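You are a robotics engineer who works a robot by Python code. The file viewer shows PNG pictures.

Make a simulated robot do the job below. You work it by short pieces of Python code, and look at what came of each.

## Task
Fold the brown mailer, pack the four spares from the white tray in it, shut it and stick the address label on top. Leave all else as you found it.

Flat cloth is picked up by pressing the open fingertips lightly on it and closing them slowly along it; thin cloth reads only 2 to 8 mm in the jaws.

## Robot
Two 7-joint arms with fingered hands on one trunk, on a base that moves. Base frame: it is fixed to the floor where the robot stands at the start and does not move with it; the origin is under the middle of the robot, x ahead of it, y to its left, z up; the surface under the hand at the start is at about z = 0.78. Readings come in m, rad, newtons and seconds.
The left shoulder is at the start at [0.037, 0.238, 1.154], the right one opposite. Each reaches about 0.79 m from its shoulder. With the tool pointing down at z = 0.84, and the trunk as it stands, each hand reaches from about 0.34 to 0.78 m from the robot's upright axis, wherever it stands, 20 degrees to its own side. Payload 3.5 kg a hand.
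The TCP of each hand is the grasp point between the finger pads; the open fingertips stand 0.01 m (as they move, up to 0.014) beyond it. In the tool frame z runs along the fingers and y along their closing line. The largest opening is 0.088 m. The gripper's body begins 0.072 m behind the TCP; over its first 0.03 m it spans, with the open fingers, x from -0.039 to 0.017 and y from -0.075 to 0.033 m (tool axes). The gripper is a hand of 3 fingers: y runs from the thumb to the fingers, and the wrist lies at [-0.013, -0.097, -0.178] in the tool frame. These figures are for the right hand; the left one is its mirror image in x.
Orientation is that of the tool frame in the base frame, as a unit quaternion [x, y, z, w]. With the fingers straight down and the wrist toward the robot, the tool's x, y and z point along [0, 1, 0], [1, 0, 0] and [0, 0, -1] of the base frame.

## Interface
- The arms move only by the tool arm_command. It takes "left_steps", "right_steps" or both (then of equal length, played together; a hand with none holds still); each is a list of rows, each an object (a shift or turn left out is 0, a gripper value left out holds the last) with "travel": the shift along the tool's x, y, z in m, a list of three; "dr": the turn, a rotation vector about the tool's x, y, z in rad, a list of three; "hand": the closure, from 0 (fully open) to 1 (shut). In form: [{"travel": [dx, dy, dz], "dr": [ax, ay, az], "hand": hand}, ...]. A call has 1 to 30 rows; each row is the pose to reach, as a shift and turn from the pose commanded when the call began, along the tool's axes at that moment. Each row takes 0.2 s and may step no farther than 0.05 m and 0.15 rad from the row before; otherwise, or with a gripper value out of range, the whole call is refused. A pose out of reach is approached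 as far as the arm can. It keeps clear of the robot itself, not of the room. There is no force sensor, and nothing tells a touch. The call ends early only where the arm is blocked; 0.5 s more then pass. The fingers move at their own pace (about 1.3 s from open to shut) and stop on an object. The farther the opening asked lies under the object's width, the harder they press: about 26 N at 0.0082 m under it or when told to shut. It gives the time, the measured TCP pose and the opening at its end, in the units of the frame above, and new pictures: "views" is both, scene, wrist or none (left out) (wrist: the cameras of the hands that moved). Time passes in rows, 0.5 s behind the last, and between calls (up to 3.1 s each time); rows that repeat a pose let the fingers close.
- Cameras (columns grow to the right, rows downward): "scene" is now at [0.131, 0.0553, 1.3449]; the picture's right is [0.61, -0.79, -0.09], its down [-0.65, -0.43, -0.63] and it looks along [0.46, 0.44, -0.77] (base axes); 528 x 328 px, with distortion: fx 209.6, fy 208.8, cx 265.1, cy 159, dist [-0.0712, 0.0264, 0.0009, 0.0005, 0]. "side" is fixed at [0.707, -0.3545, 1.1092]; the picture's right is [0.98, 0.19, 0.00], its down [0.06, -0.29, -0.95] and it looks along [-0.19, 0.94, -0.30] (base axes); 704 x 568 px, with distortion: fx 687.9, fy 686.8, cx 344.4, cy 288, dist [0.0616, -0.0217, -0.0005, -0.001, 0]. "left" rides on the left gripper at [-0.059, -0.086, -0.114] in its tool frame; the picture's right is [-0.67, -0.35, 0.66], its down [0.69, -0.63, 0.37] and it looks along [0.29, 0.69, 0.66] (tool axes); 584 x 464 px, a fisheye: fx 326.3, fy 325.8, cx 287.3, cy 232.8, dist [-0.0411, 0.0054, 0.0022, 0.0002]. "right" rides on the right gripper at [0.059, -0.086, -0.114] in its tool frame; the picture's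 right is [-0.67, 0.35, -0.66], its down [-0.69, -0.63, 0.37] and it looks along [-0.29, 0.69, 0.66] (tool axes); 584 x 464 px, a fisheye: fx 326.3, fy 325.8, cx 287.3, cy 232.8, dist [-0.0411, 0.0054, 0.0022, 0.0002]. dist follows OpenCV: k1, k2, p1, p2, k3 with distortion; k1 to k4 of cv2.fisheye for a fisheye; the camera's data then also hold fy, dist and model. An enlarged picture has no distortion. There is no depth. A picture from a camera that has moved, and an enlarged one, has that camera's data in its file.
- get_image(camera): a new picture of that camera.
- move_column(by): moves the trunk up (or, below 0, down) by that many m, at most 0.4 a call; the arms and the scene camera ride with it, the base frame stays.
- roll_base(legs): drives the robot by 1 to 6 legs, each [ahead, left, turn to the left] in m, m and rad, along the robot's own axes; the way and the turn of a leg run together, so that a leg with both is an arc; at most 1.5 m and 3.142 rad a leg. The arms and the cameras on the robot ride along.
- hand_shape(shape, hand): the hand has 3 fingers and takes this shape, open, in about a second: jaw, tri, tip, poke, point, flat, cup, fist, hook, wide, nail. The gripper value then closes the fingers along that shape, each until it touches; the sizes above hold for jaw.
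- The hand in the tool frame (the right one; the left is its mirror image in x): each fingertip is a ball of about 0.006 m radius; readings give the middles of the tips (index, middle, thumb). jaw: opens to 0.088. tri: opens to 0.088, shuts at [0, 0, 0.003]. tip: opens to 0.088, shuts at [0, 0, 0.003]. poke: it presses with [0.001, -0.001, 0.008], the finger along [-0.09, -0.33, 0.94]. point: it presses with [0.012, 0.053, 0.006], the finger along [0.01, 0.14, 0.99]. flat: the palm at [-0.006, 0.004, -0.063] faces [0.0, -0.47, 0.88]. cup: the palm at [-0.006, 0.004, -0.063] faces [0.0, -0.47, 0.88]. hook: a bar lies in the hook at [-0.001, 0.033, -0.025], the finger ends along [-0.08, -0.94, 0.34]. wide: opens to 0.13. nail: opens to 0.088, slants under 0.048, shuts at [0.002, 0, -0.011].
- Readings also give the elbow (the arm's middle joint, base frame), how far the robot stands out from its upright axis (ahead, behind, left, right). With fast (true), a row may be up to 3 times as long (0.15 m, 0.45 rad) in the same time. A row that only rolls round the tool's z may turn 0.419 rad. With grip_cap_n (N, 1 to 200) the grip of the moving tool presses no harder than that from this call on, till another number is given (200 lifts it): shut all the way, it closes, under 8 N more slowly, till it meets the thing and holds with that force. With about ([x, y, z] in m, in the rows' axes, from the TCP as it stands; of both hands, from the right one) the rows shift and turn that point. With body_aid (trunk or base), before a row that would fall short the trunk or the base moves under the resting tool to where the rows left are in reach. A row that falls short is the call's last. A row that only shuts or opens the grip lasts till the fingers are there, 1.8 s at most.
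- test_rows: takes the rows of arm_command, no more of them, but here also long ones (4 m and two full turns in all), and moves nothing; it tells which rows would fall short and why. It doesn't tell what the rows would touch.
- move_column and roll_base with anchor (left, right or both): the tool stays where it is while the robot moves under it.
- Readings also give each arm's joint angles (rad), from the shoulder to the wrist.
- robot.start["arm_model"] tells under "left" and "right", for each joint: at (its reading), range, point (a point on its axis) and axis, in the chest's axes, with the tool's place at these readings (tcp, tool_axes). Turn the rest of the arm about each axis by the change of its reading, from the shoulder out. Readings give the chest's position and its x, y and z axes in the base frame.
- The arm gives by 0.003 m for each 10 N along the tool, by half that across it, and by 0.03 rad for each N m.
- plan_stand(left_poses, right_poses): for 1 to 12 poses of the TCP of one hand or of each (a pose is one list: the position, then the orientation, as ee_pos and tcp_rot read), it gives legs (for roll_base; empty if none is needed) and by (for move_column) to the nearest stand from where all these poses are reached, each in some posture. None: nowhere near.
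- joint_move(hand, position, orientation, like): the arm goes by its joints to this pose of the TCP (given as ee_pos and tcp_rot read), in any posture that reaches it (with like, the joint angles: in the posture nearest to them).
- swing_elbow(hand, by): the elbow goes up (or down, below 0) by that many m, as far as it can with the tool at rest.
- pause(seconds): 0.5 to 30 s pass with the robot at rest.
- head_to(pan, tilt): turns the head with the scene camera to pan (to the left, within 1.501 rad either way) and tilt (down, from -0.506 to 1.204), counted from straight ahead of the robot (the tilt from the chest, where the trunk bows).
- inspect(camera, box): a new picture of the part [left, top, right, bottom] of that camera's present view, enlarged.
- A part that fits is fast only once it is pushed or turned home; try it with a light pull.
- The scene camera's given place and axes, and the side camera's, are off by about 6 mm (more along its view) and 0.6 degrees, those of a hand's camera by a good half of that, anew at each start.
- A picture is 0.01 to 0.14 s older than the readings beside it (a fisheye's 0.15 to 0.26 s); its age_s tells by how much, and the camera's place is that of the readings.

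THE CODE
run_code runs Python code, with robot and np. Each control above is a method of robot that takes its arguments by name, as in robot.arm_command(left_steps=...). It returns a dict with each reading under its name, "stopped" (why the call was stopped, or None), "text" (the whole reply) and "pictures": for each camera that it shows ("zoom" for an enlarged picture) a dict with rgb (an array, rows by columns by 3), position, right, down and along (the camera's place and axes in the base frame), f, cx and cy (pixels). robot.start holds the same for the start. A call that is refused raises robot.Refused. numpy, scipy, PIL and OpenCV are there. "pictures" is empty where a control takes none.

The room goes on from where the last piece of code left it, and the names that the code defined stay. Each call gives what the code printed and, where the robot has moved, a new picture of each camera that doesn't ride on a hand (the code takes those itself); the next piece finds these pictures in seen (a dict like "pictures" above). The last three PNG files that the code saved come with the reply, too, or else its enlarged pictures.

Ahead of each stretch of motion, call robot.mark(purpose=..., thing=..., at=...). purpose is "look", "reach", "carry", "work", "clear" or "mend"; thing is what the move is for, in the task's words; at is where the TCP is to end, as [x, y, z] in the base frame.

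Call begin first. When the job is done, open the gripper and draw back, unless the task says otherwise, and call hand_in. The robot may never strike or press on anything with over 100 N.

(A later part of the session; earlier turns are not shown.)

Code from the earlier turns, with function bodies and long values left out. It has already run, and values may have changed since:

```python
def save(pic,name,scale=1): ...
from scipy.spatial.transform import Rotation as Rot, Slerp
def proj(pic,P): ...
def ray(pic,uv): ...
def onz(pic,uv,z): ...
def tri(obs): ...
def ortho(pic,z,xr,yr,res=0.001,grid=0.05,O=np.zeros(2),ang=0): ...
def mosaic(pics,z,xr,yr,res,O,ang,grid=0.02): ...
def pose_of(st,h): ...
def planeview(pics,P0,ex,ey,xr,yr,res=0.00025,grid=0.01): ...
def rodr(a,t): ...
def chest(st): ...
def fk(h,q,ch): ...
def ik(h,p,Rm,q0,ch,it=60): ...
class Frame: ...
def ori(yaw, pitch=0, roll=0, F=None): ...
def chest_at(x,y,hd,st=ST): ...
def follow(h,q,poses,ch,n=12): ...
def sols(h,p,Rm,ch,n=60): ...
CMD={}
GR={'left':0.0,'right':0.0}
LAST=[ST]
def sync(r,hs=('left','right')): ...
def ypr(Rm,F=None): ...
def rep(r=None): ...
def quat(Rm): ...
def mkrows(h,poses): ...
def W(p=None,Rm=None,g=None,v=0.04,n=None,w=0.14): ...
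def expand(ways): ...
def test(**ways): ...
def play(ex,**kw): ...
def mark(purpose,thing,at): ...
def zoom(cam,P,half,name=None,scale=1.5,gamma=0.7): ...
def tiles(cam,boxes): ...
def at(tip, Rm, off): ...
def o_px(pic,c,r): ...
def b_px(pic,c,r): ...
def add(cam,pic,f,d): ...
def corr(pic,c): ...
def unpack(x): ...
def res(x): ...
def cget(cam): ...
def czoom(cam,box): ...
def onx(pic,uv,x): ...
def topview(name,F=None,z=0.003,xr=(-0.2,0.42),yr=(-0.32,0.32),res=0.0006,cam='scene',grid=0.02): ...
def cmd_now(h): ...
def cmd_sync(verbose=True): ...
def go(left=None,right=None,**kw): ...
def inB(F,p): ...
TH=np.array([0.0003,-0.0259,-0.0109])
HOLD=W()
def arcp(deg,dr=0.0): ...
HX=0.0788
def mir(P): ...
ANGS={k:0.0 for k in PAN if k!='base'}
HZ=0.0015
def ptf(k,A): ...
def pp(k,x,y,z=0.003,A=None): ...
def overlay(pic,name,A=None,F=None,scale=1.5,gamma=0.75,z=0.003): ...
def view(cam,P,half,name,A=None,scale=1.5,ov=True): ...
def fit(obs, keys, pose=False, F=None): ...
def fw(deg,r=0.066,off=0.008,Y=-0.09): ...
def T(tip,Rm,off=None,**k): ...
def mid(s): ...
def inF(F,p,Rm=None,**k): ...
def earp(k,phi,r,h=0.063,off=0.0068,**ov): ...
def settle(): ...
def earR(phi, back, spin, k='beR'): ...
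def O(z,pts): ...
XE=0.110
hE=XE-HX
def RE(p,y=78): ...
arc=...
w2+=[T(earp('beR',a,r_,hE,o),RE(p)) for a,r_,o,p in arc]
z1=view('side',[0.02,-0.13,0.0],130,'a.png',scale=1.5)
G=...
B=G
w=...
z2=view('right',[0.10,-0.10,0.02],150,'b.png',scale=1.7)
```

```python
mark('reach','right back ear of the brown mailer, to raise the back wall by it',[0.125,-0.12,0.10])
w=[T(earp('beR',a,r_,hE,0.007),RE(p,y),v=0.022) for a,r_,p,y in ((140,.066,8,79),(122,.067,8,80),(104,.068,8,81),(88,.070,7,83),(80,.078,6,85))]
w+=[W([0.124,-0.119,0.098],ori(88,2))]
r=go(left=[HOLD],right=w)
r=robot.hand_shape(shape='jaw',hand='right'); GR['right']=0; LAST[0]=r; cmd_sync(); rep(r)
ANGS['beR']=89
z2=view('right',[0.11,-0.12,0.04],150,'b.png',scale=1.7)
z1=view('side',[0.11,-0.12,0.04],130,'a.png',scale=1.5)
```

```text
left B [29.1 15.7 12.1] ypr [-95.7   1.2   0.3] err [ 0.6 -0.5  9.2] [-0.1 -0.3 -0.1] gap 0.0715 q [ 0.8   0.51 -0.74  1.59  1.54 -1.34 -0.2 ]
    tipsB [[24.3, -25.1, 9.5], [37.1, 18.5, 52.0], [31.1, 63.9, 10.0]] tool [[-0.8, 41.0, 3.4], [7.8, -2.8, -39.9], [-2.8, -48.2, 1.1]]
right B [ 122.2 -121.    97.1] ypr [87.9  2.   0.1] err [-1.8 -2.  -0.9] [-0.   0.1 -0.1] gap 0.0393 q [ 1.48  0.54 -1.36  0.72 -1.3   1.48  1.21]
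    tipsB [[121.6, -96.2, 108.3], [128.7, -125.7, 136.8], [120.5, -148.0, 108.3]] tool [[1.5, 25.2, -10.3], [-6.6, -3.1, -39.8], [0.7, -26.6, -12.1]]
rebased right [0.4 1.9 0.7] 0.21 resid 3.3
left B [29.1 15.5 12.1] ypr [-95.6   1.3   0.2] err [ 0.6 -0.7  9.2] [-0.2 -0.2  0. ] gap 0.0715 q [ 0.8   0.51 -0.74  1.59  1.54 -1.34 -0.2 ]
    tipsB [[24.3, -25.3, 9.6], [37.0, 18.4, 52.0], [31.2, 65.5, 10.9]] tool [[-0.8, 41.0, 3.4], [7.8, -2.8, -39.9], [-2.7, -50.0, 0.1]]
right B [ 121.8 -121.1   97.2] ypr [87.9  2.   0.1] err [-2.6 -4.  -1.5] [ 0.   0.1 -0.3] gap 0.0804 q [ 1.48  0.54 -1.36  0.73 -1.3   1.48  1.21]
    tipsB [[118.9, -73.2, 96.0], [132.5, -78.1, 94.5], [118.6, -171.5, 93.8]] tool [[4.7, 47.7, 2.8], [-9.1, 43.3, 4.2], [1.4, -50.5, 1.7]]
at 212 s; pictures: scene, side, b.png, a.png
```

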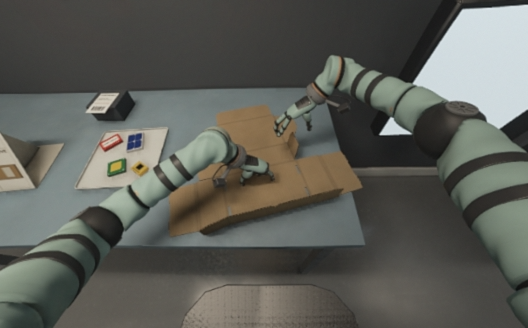

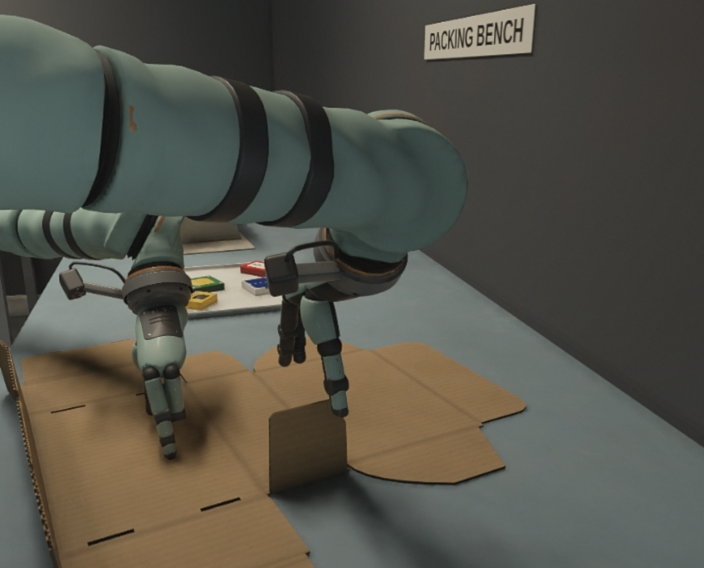

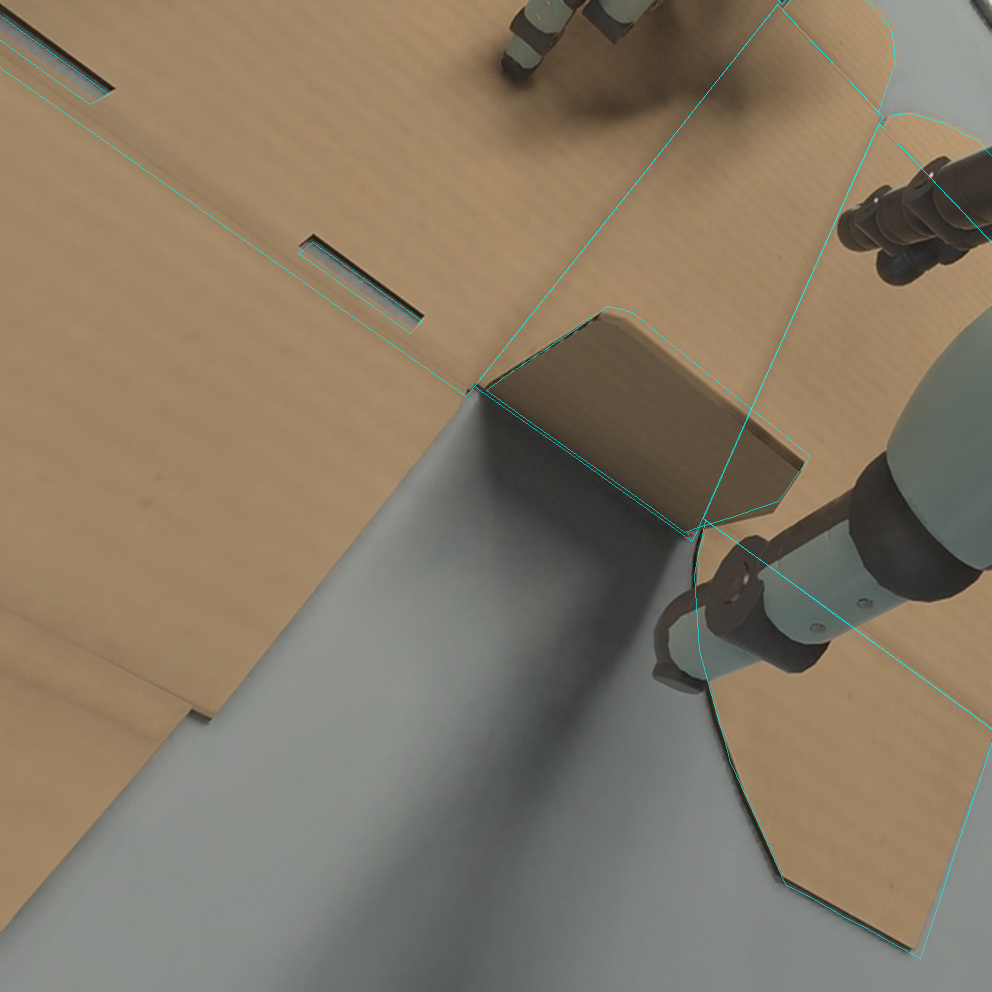

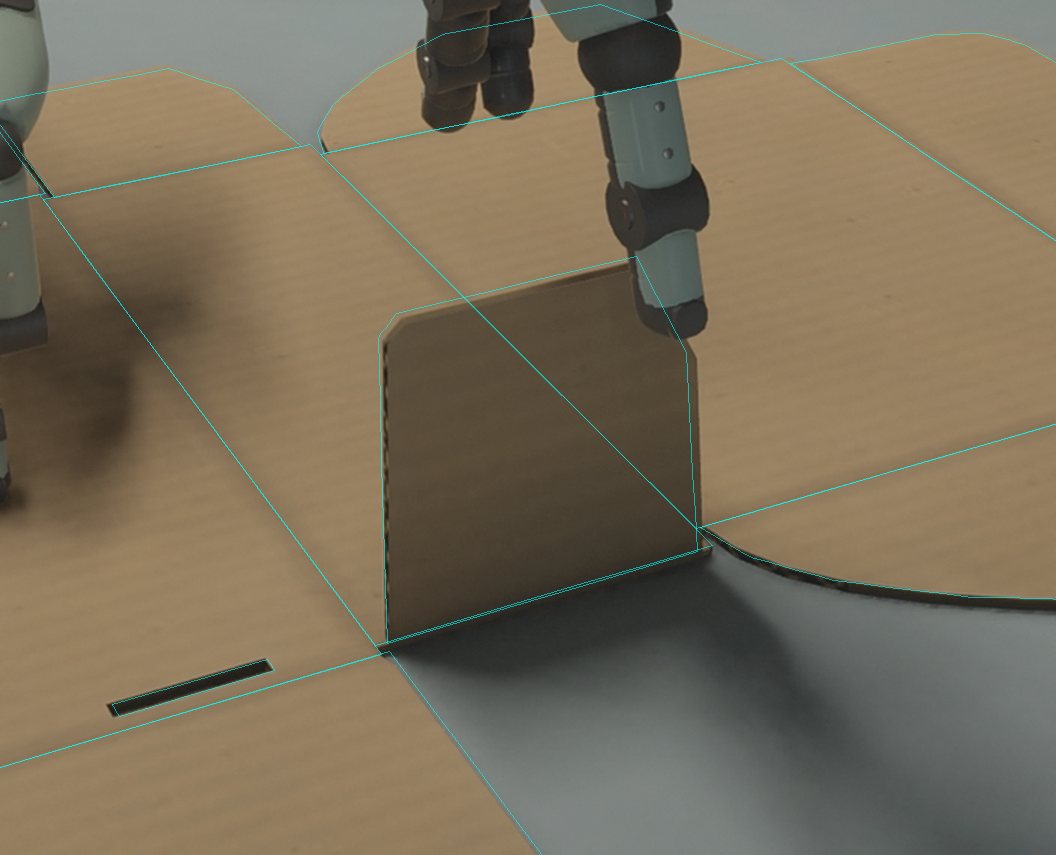

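```python
settle(); cmd_sync()
ANGS['beR']=87
def earW(t,dz=0,phi1=118,s1=66,**k):
    phi=88+(phi1-88)*t**1.5; back=90*t; spin=s1*t**1.25
    Rm=earR(phi,back,spin); p=earp('beR',phi,0.050,0.044,-0.0015,back=back)-(B.R.T@Rm)[:,2]*0.003+[0,0,dz]
    return W(p,Rm,**k)
for t in (0,0.25,0.5,0.75,1): 
    w=earW(t); print(t,np.round(B.b(w['p']),4),np.round(ypr(w['R']),1))
test(right=[earW(t,v=0.2,w=0.6) for t in np.linspace(0,1,10)])
```

```text
rebased left [ 0.1 -0.5 -0.4] 0.06 resid 1.3
rebased right [-0.3 -2.  -0.6] 0.12 resid 0.9
left B [29.2 15.4 12.1] ypr [-95.6   1.3   0.2] err [ 0.6 -0.3  9.6] [-0.2 -0.3  0. ] gap 0.0711 q [ 0.8   0.51 -0.74  1.59  1.54 -1.34 -0.2 ]
    tipsB [[24.4, -25.4, 9.6], [37.1, 18.3, 52.0], [31.3, 65.4, 10.9]] tool [[-0.8, 41.0, 3.4], [7.8, -2.8, -39.9], [-2.7, -50.0, 0.1]]
right B [ 121.9 -120.9   97.1] ypr [87.9  2.   0.1] err [-2.2 -1.8 -1. ] [ 0.   0.1 -0.2] gap 0.0812 q [ 1.48  0.54 -1.36  0.73 -1.3   1.48  1.21]
    tipsB [[118.9, -73.0, 95.9], [132.4, -71.5, 95.7], [119.7, -170.2, 94.2]] tool [[4.7, 47.7, 2.8], [-8.7, 49.7, 3.1], [0.4, -49.4, 1.2]]
0 [ 0.1228 -0.1218  0.0545] [90.  2.  0.]
0.25 [ 0.0998 -0.1184  0.0675] [ 89.6  -1.6 -10.8]
0.5 [ 0.0741 -0.1121  0.0704] [ 85.8  -6.4 -17.5]
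0.75 [ 0.0506 -0.1044  0.0632] [ 76.5  -7.1 -22.2]
1 [ 0.0336 -0.096   0.0482] [ 62.  -0. -24.]
TEST rows 10 every row is in reach
right fingertips at the last pose, as now bent (base frame): [[0.488, 0.153, 0.822], [0.501, 0.157, 0.828], [0.511, 0.057, 0.826]]
at 216 s; pictures: scene, side
```

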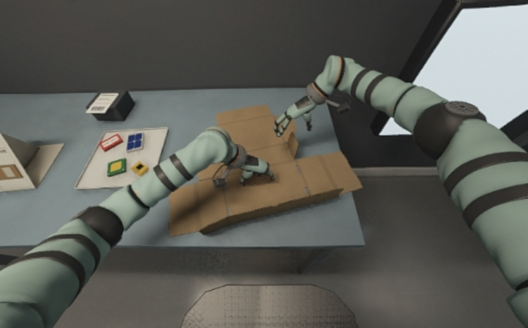

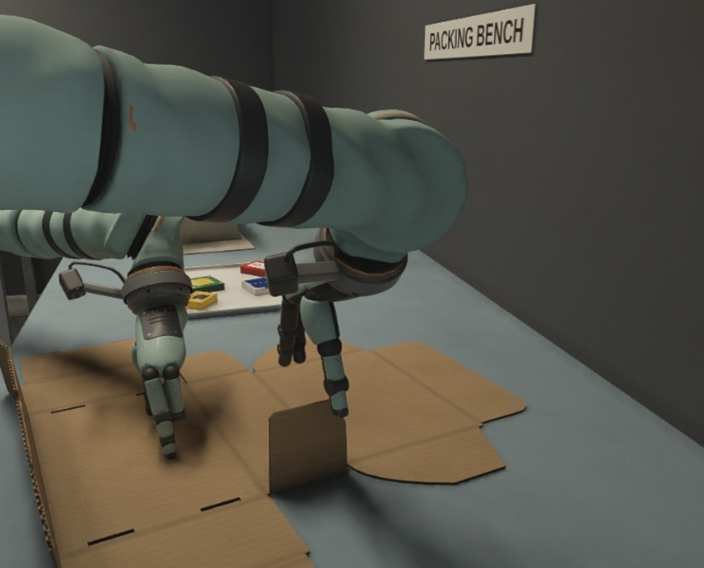

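```python
w0=earW(0); p0=B.b(w0['p'])
mark('reach','right back ear of the brown mailer, to raise the back wall by it',p0)
w=[W(p0+[0.001,0.001,0.022],w0['R'],g=0.25,v=0.012),W(p0+[0.001,0.001,0],w0['R'],g=0.6,v=0.01),W(p0+[0.001,0.001,0],w0['R'],g=1.0,n=1),W(p0+[0.001,0.001,0],w0['R'],g=1.0,n=2)]
r=go(left=[HOLD],right=w)
z2=view('right',[0.11,-0.12,0.04],130,'b.png',scale=1.5)
z1=view('side',[0.11,-0.12,0.04],130,'a.png',scale=1.3)
```

```text
left B [29.2 15.4 12.1] ypr [-95.6   1.1   0.1] err [ 0.6 -0.3  9.6] [-0.  -0.2  0. ] gap 0.0711 q [ 0.8   0.51 -0.74  1.59  1.54 -1.34 -0.2 ]
    tipsB [[24.4, -25.4, 9.5], [37.2, 18.2, 52.0], [30.2, 63.2, 9.9]] tool [[-0.8, 41.0, 3.4], [7.8, -2.8, -39.9], [-3.6, -47.7, 1.3]]
right B [ 123.6 -121.4   53.6] ypr [89.8  2.1  0.1] err [-0.2 -0.6 -0.9] [ 0.1  0.1 -0.2] gap 0.0026 q [ 1.44  0.41 -1.38  0.49 -1.3   1.54  1.03]
    tipsB [[118.2, -113.5, 49.6], [132.7, -118.2, 48.5], [124.1, -134.2, 49.4]] tool [[5.5, 7.8, 4.3], [-9.1, 3.1, 5.2], [-0.5, -12.9, 3.7]]
rebased left [0.4 0.7 0.4] 0.05 resid 1.1
rebased right [ 0.1 -1.   1.4] 0.11 resid 4.7
at 222 s; pictures: scene, side, b.png, a.png
```

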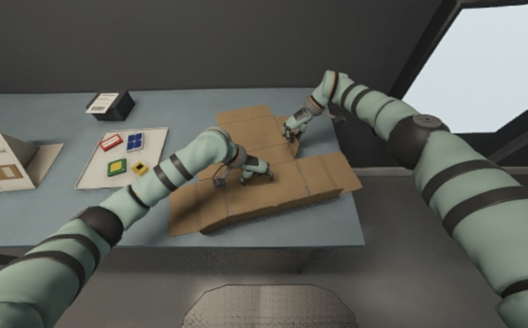

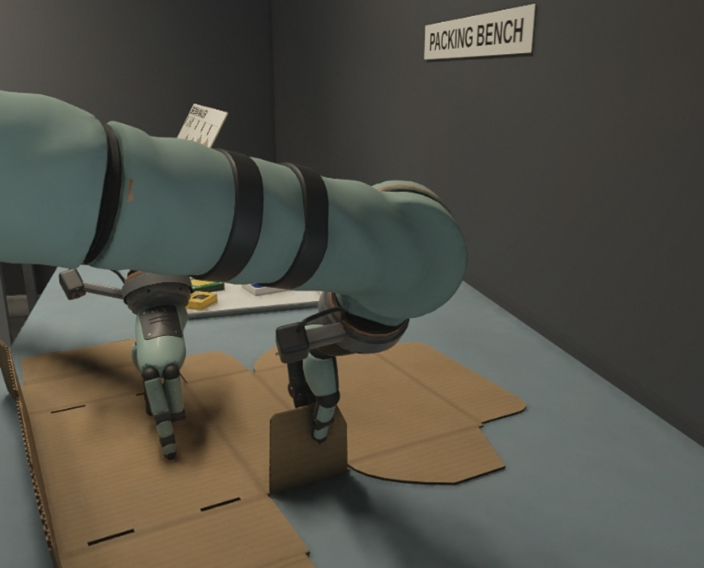

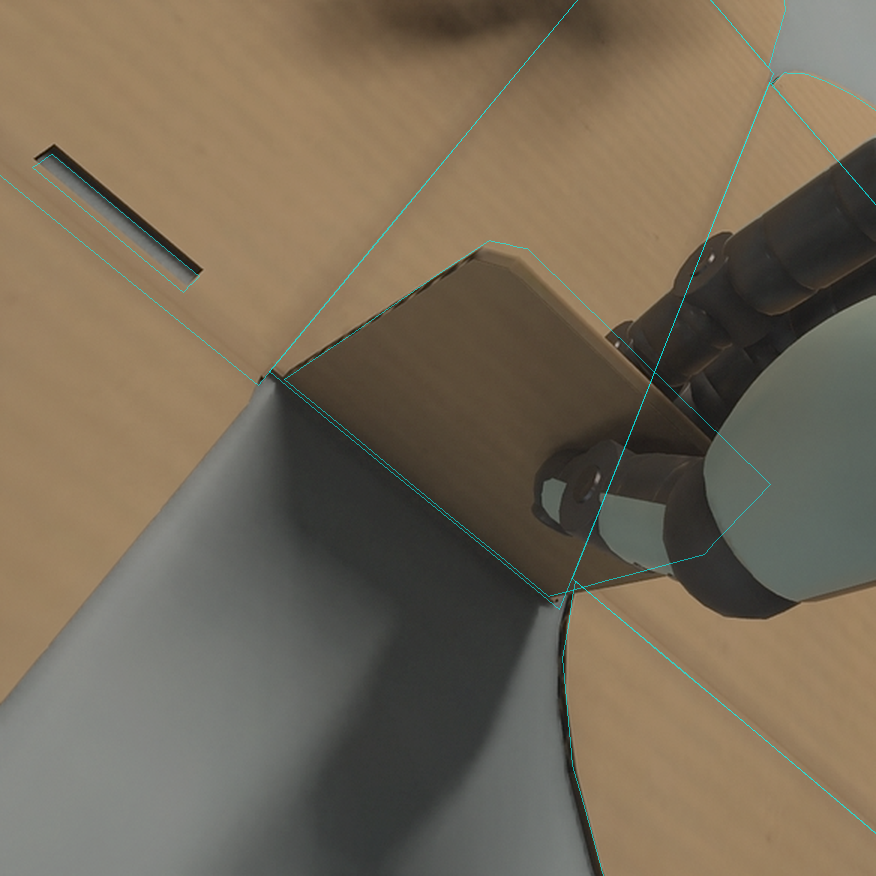

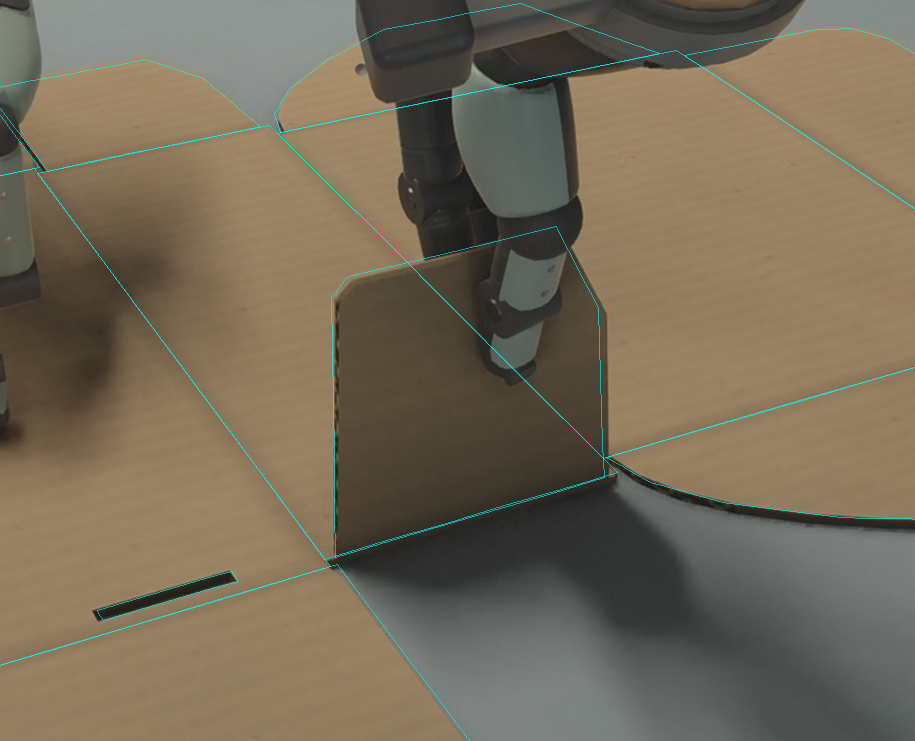

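```python
import io, contextlib, re
_cs=cmd_sync
def cmd_sync(verbose=True):
    old={h:(CMD[h][0].copy(),CMD[h][1].copy()) for h in CMD}; typ=type(CMD['left'])
    f=io.StringIO()
    with contextlib.redirect_stdout(f): _cs(True)
    for line in f.getvalue().splitlines():
        if line.startswith('rebased'):
            h=line.split()[1]; res=float(line.split()[-1]); d=np.linalg.norm(CMD[h][0]-old[h][0])*1000
            a=np.degrees(Rot.from_matrix(CMD[h][1]@old[h][1].T).magnitude())
            if d<max(0.8*res,0.9) and a<0.6: CMD[h]=typ(old[h])
            elif verbose: print(line)
print(type(CMD['left']),len(CMD['left']))
CMD['right']=type(CMD['left'])((B.w(p0+[0.001,0.001,0]),w0['R']))
cmd_sync()
mark('work','raise the back wall of the brown mailer',B.b(earW(0.5)['p']))
r=go(left=[HOLD],right=[earW(t,n=1) for t in (0.02,0.05,0.1,0.16,0.23,0.3,0.37,0.44,0.5)])
ANGS['back']=45;ANGS['beR']=98.6
z1=view('side',[0.08,-0.10,0.05],200,'a.png',scale=1.3)
overlay(cget('right'),'b.png')
```

```text
<class 'tuple'> 2
left B [28.7 15.7 11.1] ypr [-95.8   1.1   0. ] err [-0.2 -0.7  8.2] [-0.  -0.1 -0.2] gap 0.0739 q [ 0.8   0.51 -0.75  1.59  1.54 -1.34 -0.2 ]
    tipsB [[25.1, -24.9, 8.3], [36.8, 18.4, 50.9], [28.7, 63.0, 9.3]] tool [[0.5, 40.7, 3.6], [7.8, -2.8, -39.9], [-4.8, -47.1, 0.9]]
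right B [  74.  -112.3   70.1] ypr [ 85.6  -6.3 -17.7] err [-0.1 -0.2 -0.3] [ 0.  -0.2 -0.2] gap 0.0 q [ 1.35  0.85 -1.38  1.52 -1.66  0.86  1.9 ]
    tipsB [[70.7, -110.7, 66.4], [83.0, -111.3, 70.1], [74.2, -120.4, 69.7]] tool [[4.4, 1.7, 2.3], [-8.5, 2.0, 2.5], [-0.7, -7.9, 1.5]]
at 228 s; pictures: scene, side, a.png, b.png
```

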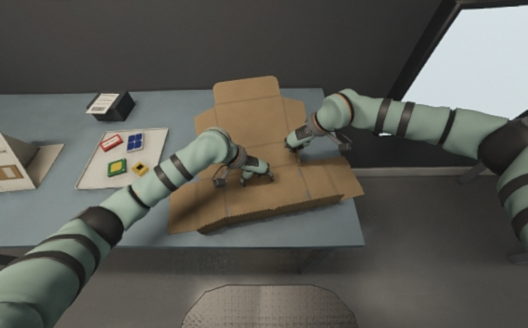

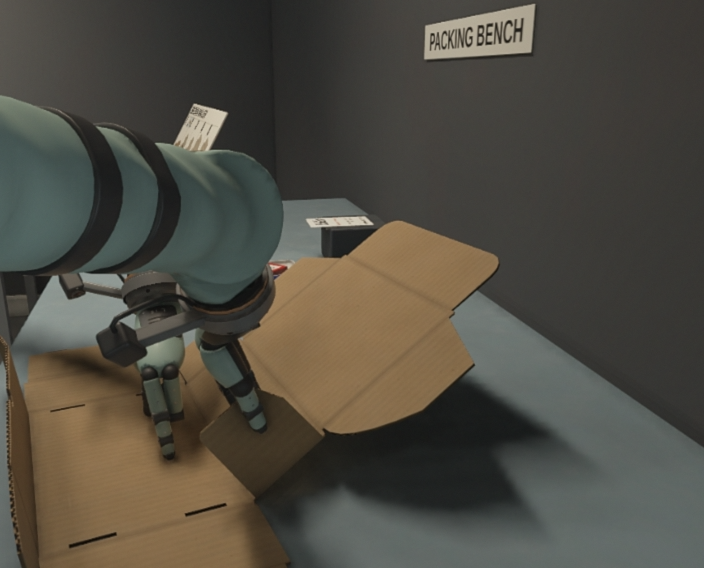

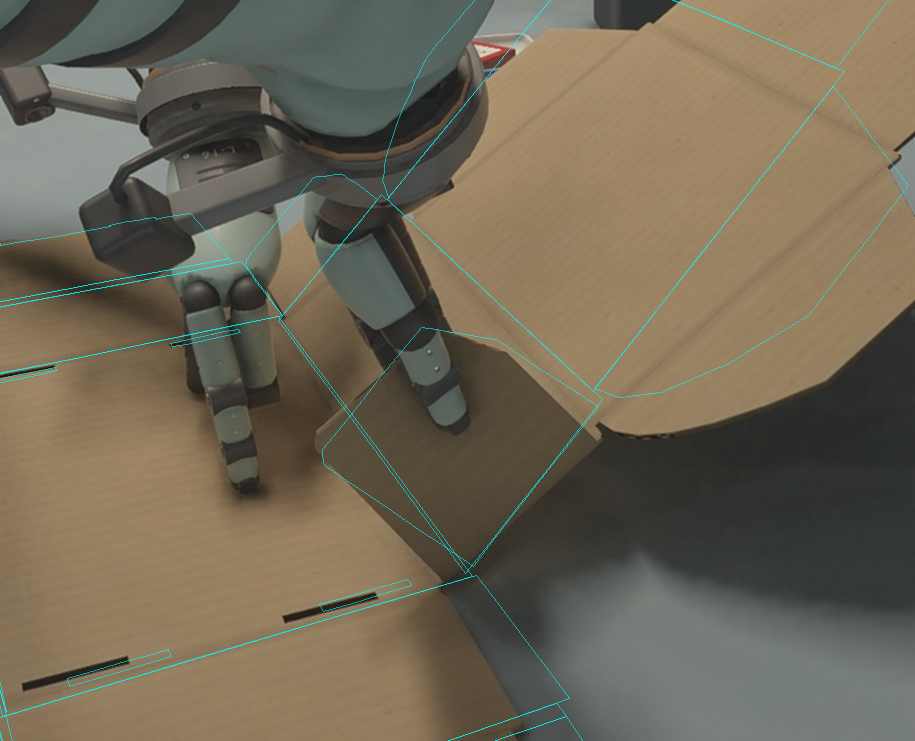

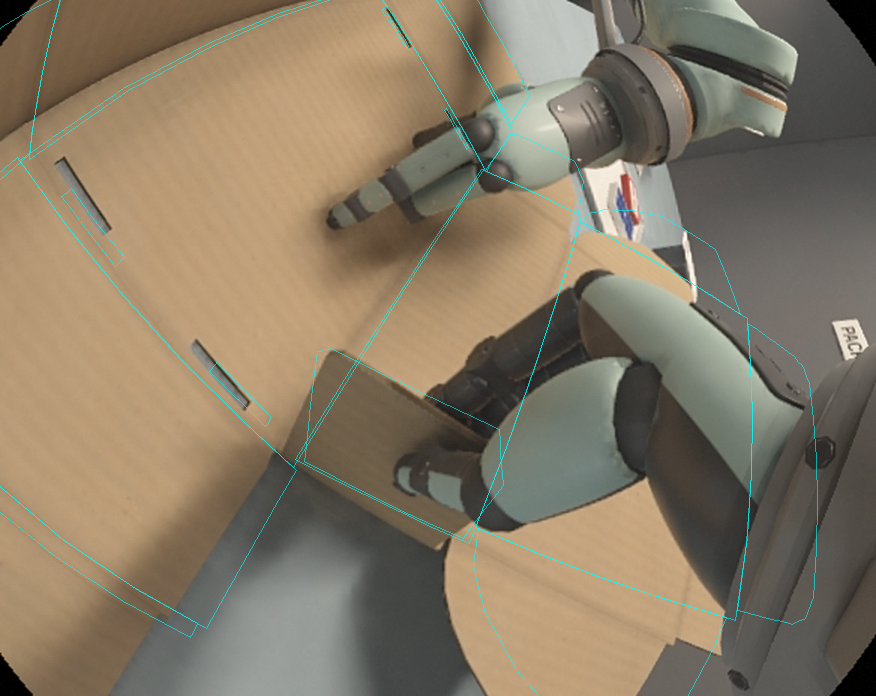

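```python
zr=cget('right'); zr['scale']=1.5
obs=O(z1,[(375,593,'base',0.058,-0.1144),(282,616,'base',0.026,-0.1144),(126,657,'base',-0.026,-0.1144),(22,684,'base',-0.058,-0.1144),(318,432,'beR',0.086,-0.1942),(828,381,'dR',0.2244,-0.1804),(901,157,'lid',0.309,-0.1125),(598,424,'lid',0.158,-0.1125)])
obs+=O(zr,[(249,404,'base',0.058,-0.1144),(196,340,'base',0.026,-0.1144),(111,230,'base',-0.026,-0.1144),(62,158,'base',-0.058,-0.1144),(411,45,'base',-0.026,0.1144)])
A,G=fit(obs,['beR','back','lid'],pose=True)
B=G; ANGS.update({k:float(A[k]) for k in ('beR','back','lid')})
settle()
z1=view('side',[0.08,-0.10,0.05],200,'a.png',scale=1.3)
overlay(cget('right'),'b.png')
def earco(P,k='beR'):
    p0=earp(k,ANGS[k],0.0,0.0,0); er=earp(k,ANGS[k],1,0,0)-p0; eh=earp(k,ANGS[k],0,1,0)-p0; n=earp(k,ANGS[k],0,0,1)-p0
    return np.array([(P-p0)@er,(P-p0)@eh,(P-p0)@n])
tips=np.array(LAST[0]['right_fingertips']); print([np.round(earco(B.b(t)),4) for t in tips])
```

```text
fit {'beR': np.float64(99.7), 'back': np.float64(34.9), 'lid': np.float64(-1.0)} pose [-5.4  1.  -3.4] res [ 1.5 -0.2  3.  -0.   1.8 -0.6  2.2 -1.  -0.   0.  -1.3  1.4 -3.3  1.9
 -1.3  1.  -0.8 -0.6 -1.3  0.4 -1.9 -2.3  0.  -1.4 -1.6  2.6]
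left B [33.5 16.8 10.9] ypr [-92.1   1.3   0.1] err [ 0.1 -0.7  8. ] [-0.3 -0.1  0. ] gap 0.0716 q [ 0.8   0.51 -0.74  1.59  1.54 -1.34 -0.2 ]
    tipsB [[32.4, -24.0, 8.3], [41.3, 20.2, 50.7], [30.6, 65.0, 8.7]] tool [[0.5, 40.7, 3.6], [7.8, -2.8, -39.9], [-4.6, -48.1, 1.1]]
right B [  85.8 -108.2   70.2] ypr [ 89.2  -6.4 -17.7] err [-0.3 -0.1 -0.2] [ 0.  -0.2 -0. ] gap 0.0 q [ 1.35  0.85 -1.38  1.52 -1.66  0.87  1.9 ]
    tipsB [[83.0, -107.0, 67.5], [94.8, -106.6, 70.2], [86.6, -116.2, 69.8]] tool [[3.5, 1.3, 1.6], [-8.5, 2.0, 2.5], [-0.7, -7.9, 1.5]]
[array([-0.3092, -0.855 , -0.2894]), array([-0.3019, -0.8622, -0.2958]), array([-0.3051, -0.8623, -0.2836])]
at 232 s; pictures: scene, side, a.png, b.png
```

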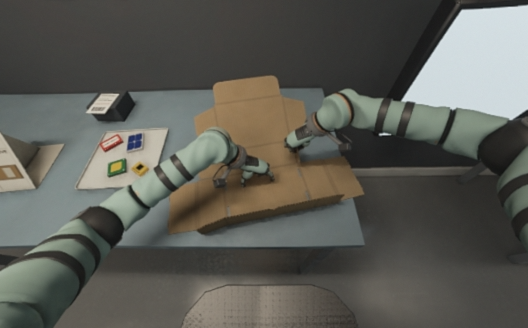

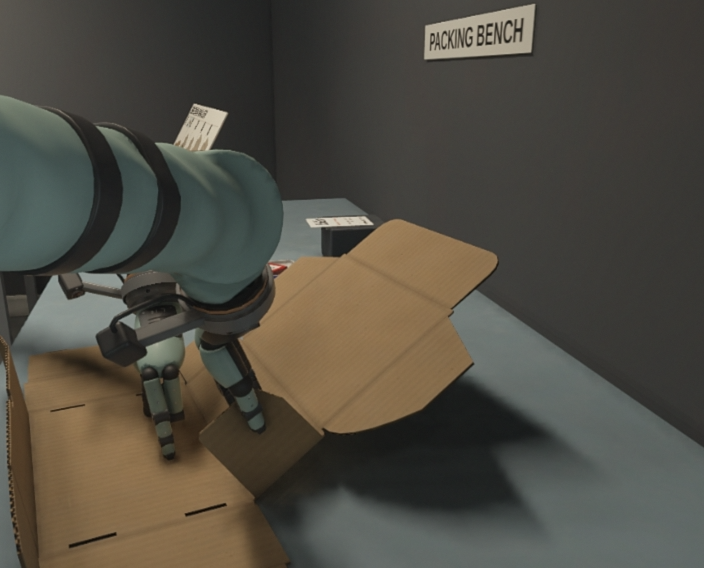

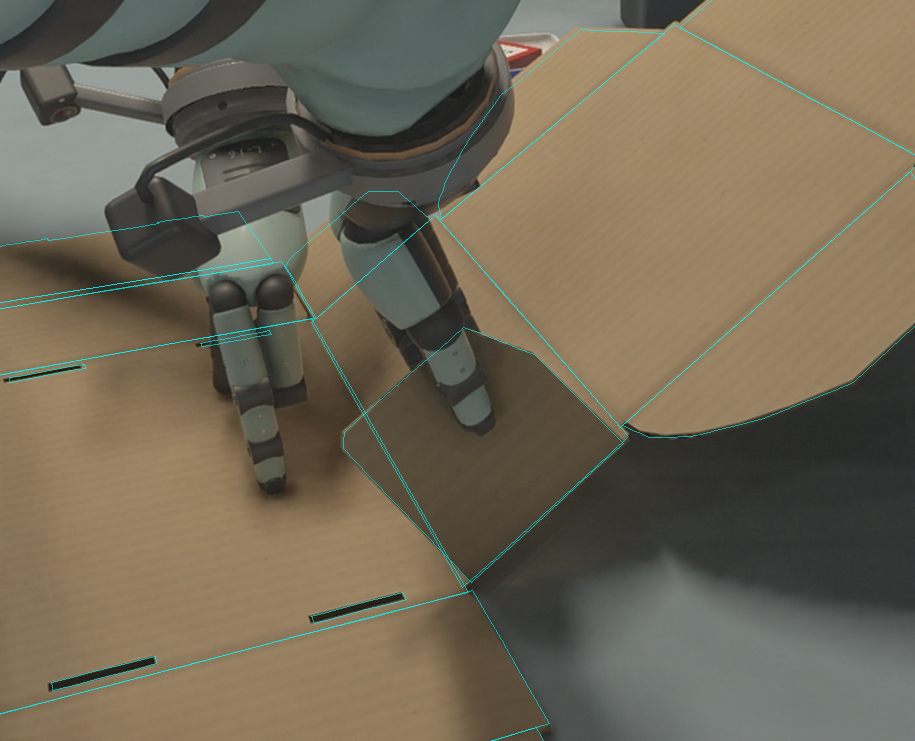

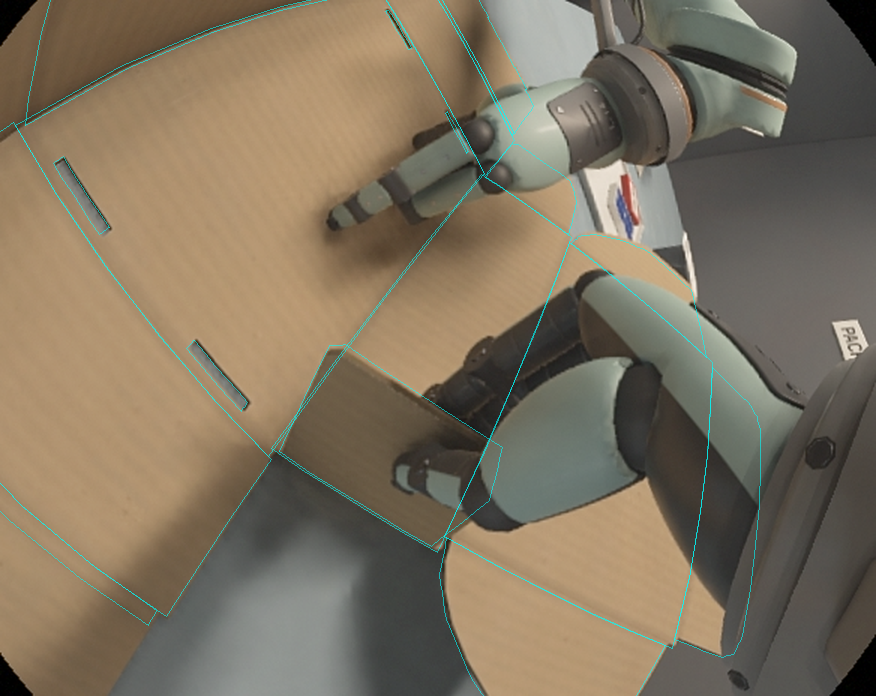

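```python
def earW2(back,phi,spin,pre=0.0,r_=0.0512,h_=0.046,dz=0.0,**k):
    Rm=earR(phi,back,spin); p=earp('beR',phi,r_,h_,-0.0015,back=back)
    rad=np.array([p[0]-HX,0,p[2]-HZ]); p=p-pre*rad/np.linalg.norm(rad)
    Rb=B.R.T@Rm
    return W(p-Rb[:,2]*0.002+Rb[:,1]*0.003+[0,0,dz],Rm,**k)
w=earW2(35,99.7,17); print(np.round(B.b(w['p']),4),np.round(ypr(w['R']),1))
seq=[(38,100,17,0.003),(45,102,19,0.005),(52,104,22,0.005),(59,106,26,0.005),(66,108,32,0.005),(73,111,40,0.005)]
wr=[earW2(*s,n=1) for s in seq]
pl=B.b(CMD['left'][0]); yl=ypr(CMD['left'][1]); print(pl,yl)
wl=[W([pl[0],pl[1],0.002],ori(yl[0],yl[1],7),n=6)]
test(left=wl,right=wr)
mark('work','raise the back wall of the brown mailer',B.b(wr[-1]['p']))
r=go(left=wl,right=wr)
ANGS['back']=73;ANGS['beR']=111
z1=view('side',[0.04,-0.10,0.05],200,'a.png',scale=1.3)
zr=cget('right'); zr['scale']=1.5; overlay(zr,'b.png')
```

```text
[ 0.0872 -0.1081  0.0707] [ 87.   -8.4 -18.2]
[0.03336131 0.01742007 0.00288178] [-92.2   1.1  -0. ]
TEST rows 11 every row is in reach
left fingertips at the last pose, as now bent (base frame): [[0.45, 0.156, 0.778], [0.426, 0.195, 0.822], [0.397, 0.227, 0.779]]
right fingertips at the last pose, as now bent (base frame): [[0.503, 0.106, 0.831], [0.516, 0.11, 0.838], [0.51, 0.098, 0.835]]
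left B [31.4 16.4 11.5] ypr [-91.8   0.9   6.9] err [-2.  -1.   9.5] [0.2 0.1 0.4] gap 0.0715 q [ 0.76  0.52 -0.75  1.68  1.38 -1.3  -0.18]
    tipsB [[30.7, -24.3, 8.4], [34.4, 19.8, 52.0], [28.8, 64.0, 9.1]] tool [[0.2, 40.7, 3.8], [7.8, -2.8, -39.9], [-4.3, -47.5, 1.1]]
right B [ 48.6 -97.1  59.7] ypr [ 73.7  -6.8 -34.2] err [-0.4  1.2  3.3] [ 0.2 -0.4  0.1] gap 0.0 q [ 1.11  0.89 -1.26  1.94 -2.75  0.94  2.78]
    tipsB [[46.0, -95.4, 54.9], [56.8, -99.5, 63.2], [47.2, -105.0, 59.6]] tool [[5.1, 1.1, 2.2], [-9.1, 0.2, 1.9], [-0.7, -7.9, 1.5]]
at 239 s; pictures: scene, side, a.png, b.png
```

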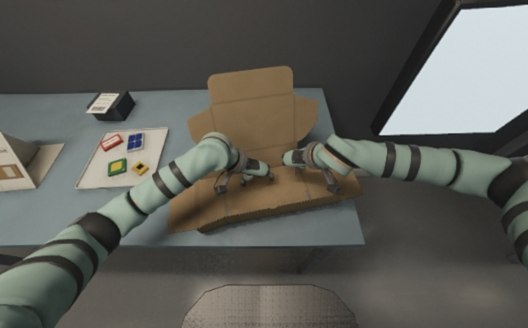

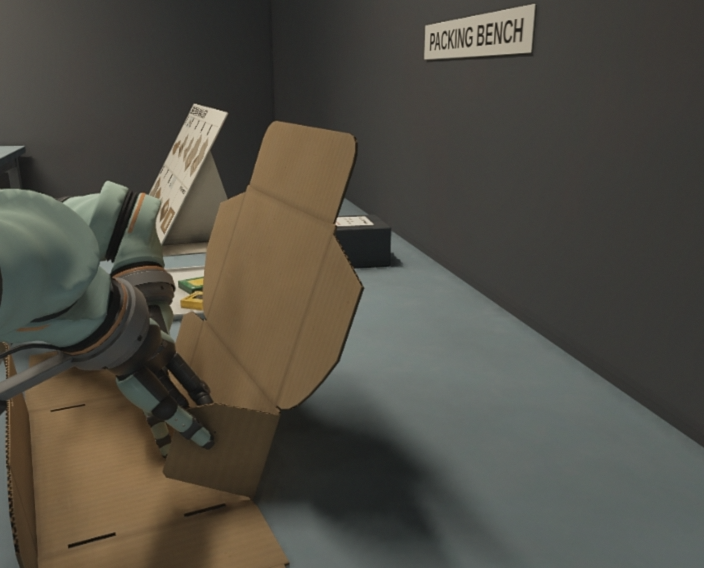

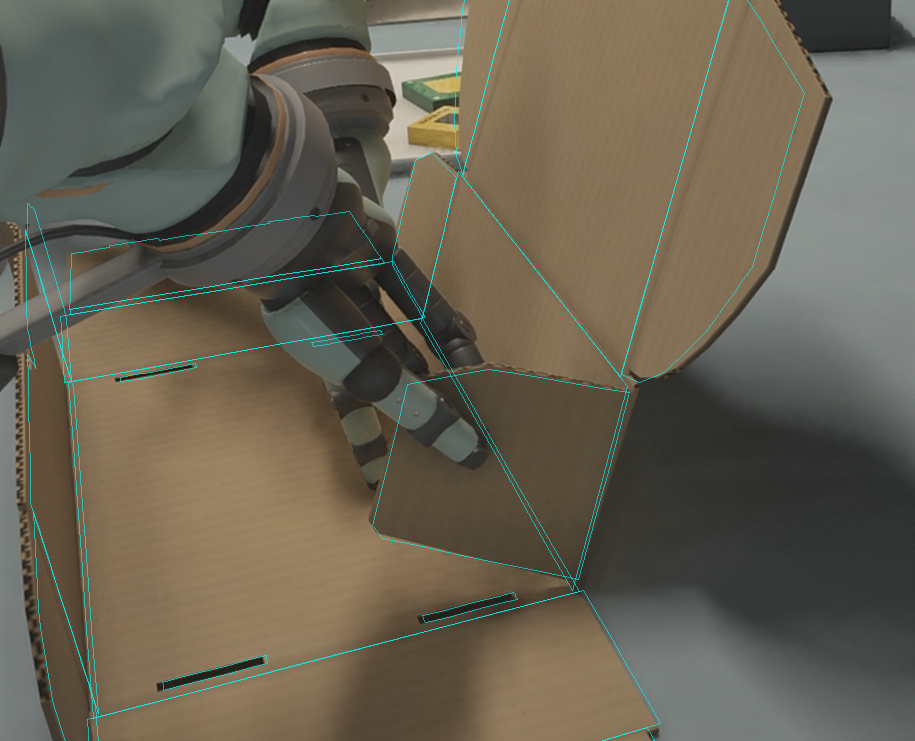

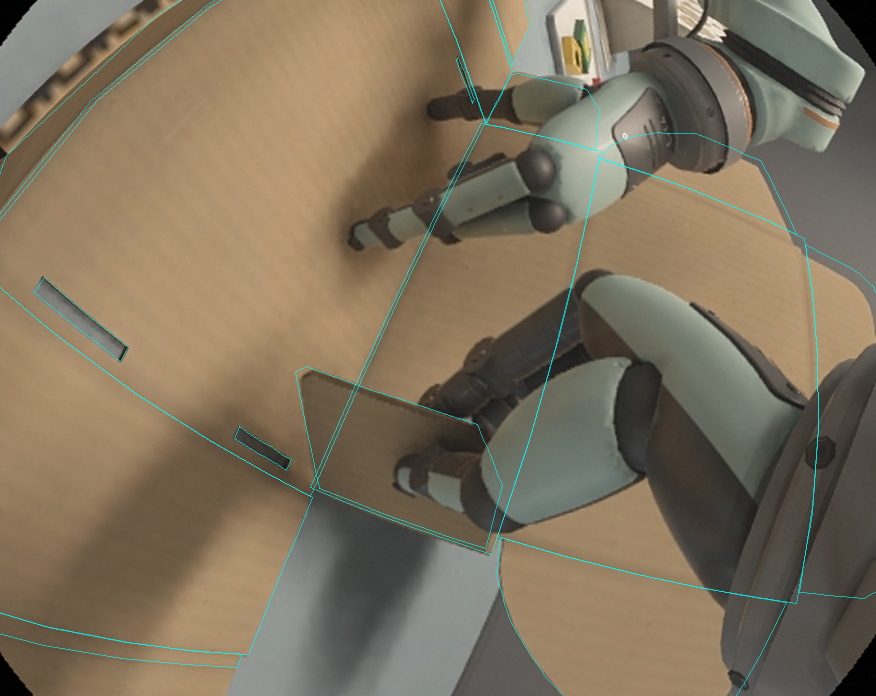

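```python
print([ (j['range']) for j in robot.start['arm_model']['right']['joints']] if 'joints' in robot.start['arm_model']['right'] else robot.start['arm_model']['right'].keys())
seq=[(79,113,48,0.005),(85,116,57,0.005),(90,119,65,0.005)]
wr=[earW2(*s,n=1) for s in seq]+[earW2(91,120,68,0.003,dz=-0.005,n=1)]
print([ (np.round(B.b(w['p']),4),np.round(ypr(w['R']),1)) for w in wr])
test(left=[HOLD],right=wr)
```

```text
dict_keys(['at', 'range', 'point', 'axis', 'slides', 'tcp', 'tool_axes'])
[(array([ 0.0444, -0.0967,  0.053 ]), array([ 70. ,  -5. , -31.8])), (array([ 0.0407, -0.0944,  0.0491]), array([ 65.3,  -2.5, -28.5])), (array([ 0.0382, -0.0921,  0.0457]), array([ 61.,  -0., -25.])), (array([ 0.0366, -0.0914,  0.0415]), array([ 59.8,   0.5, -22.9]))]
TEST rows 4 every row is in reach
left fingertips at the last pose, as now bent (base frame): [[0.45, 0.156, 0.778], [0.426, 0.195, 0.822], [0.397, 0.228, 0.779]]
right fingertips at the last pose, as now bent (base frame): [[0.489, 0.105, 0.817], [0.502, 0.106, 0.822], [0.494, 0.096, 0.818]]
at 241 s; pictures: scene, side
```

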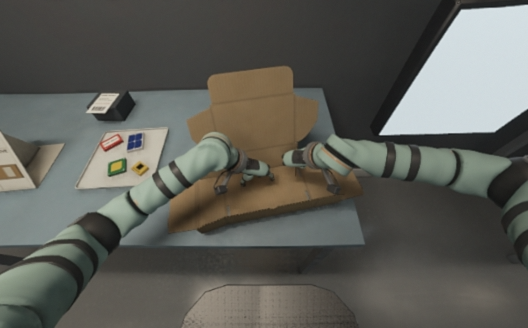

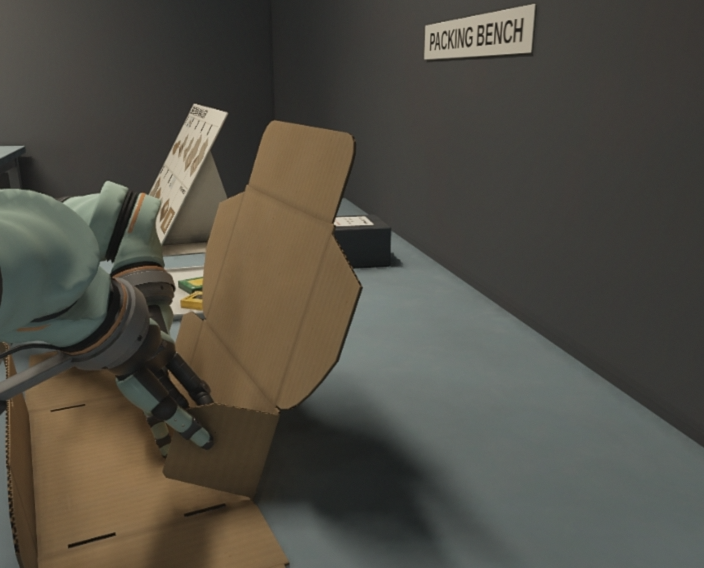

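```python
mark('work','raise the back wall of the brown mailer',B.b(wr[-1]['p']))
r=go(left=[HOLD],right=wr)
ANGS['back']=90;ANGS['beR']=120
z1=view('side',[0.04,-0.10,0.07],220,'a.png',scale=1.3)
zr=cget('right'); zr['scale']=1.5; overlay(zr,'b.png')
zl=cget('left'); zl['scale']=1.5; overlay(zl,'c.png')
```

```text
left B [31.3 16.  11.6] ypr [-91.8   1.1   7. ] err [-2.1 -1.4  9.6] [0.  0.  0.4] gap 0.0712 q [ 0.76  0.52 -0.75  1.68  1.38 -1.3  -0.18]
    tipsB [[30.6, -24.8, 8.6], [34.3, 19.4, 52.1], [29.3, 64.4, 9.9]] tool [[0.2, 40.7, 3.8], [7.8, -2.8, -39.9], [-3.7, -48.4, 0.4]]
right B [ 36.2 -91.2  46.6] ypr [ 60.1   0.6 -23.3] err [-0.4  0.3  5.1] [-0.1 -0.4  0.4] gap 0.0 q [ 0.9   0.81 -1.01  1.92 -2.71  1.05  2.76]
    tipsB [[35.0, -87.0, 41.3], [44.2, -95.5, 48.5], [31.5, -98.2, 44.0]] tool [[4.9, 3.0, 3.7], [-9.1, 0.2, 1.9], [1.5, -8.4, 2.1]]
at 244 s; pictures: scene, side, a.png, b.png, c.png
```

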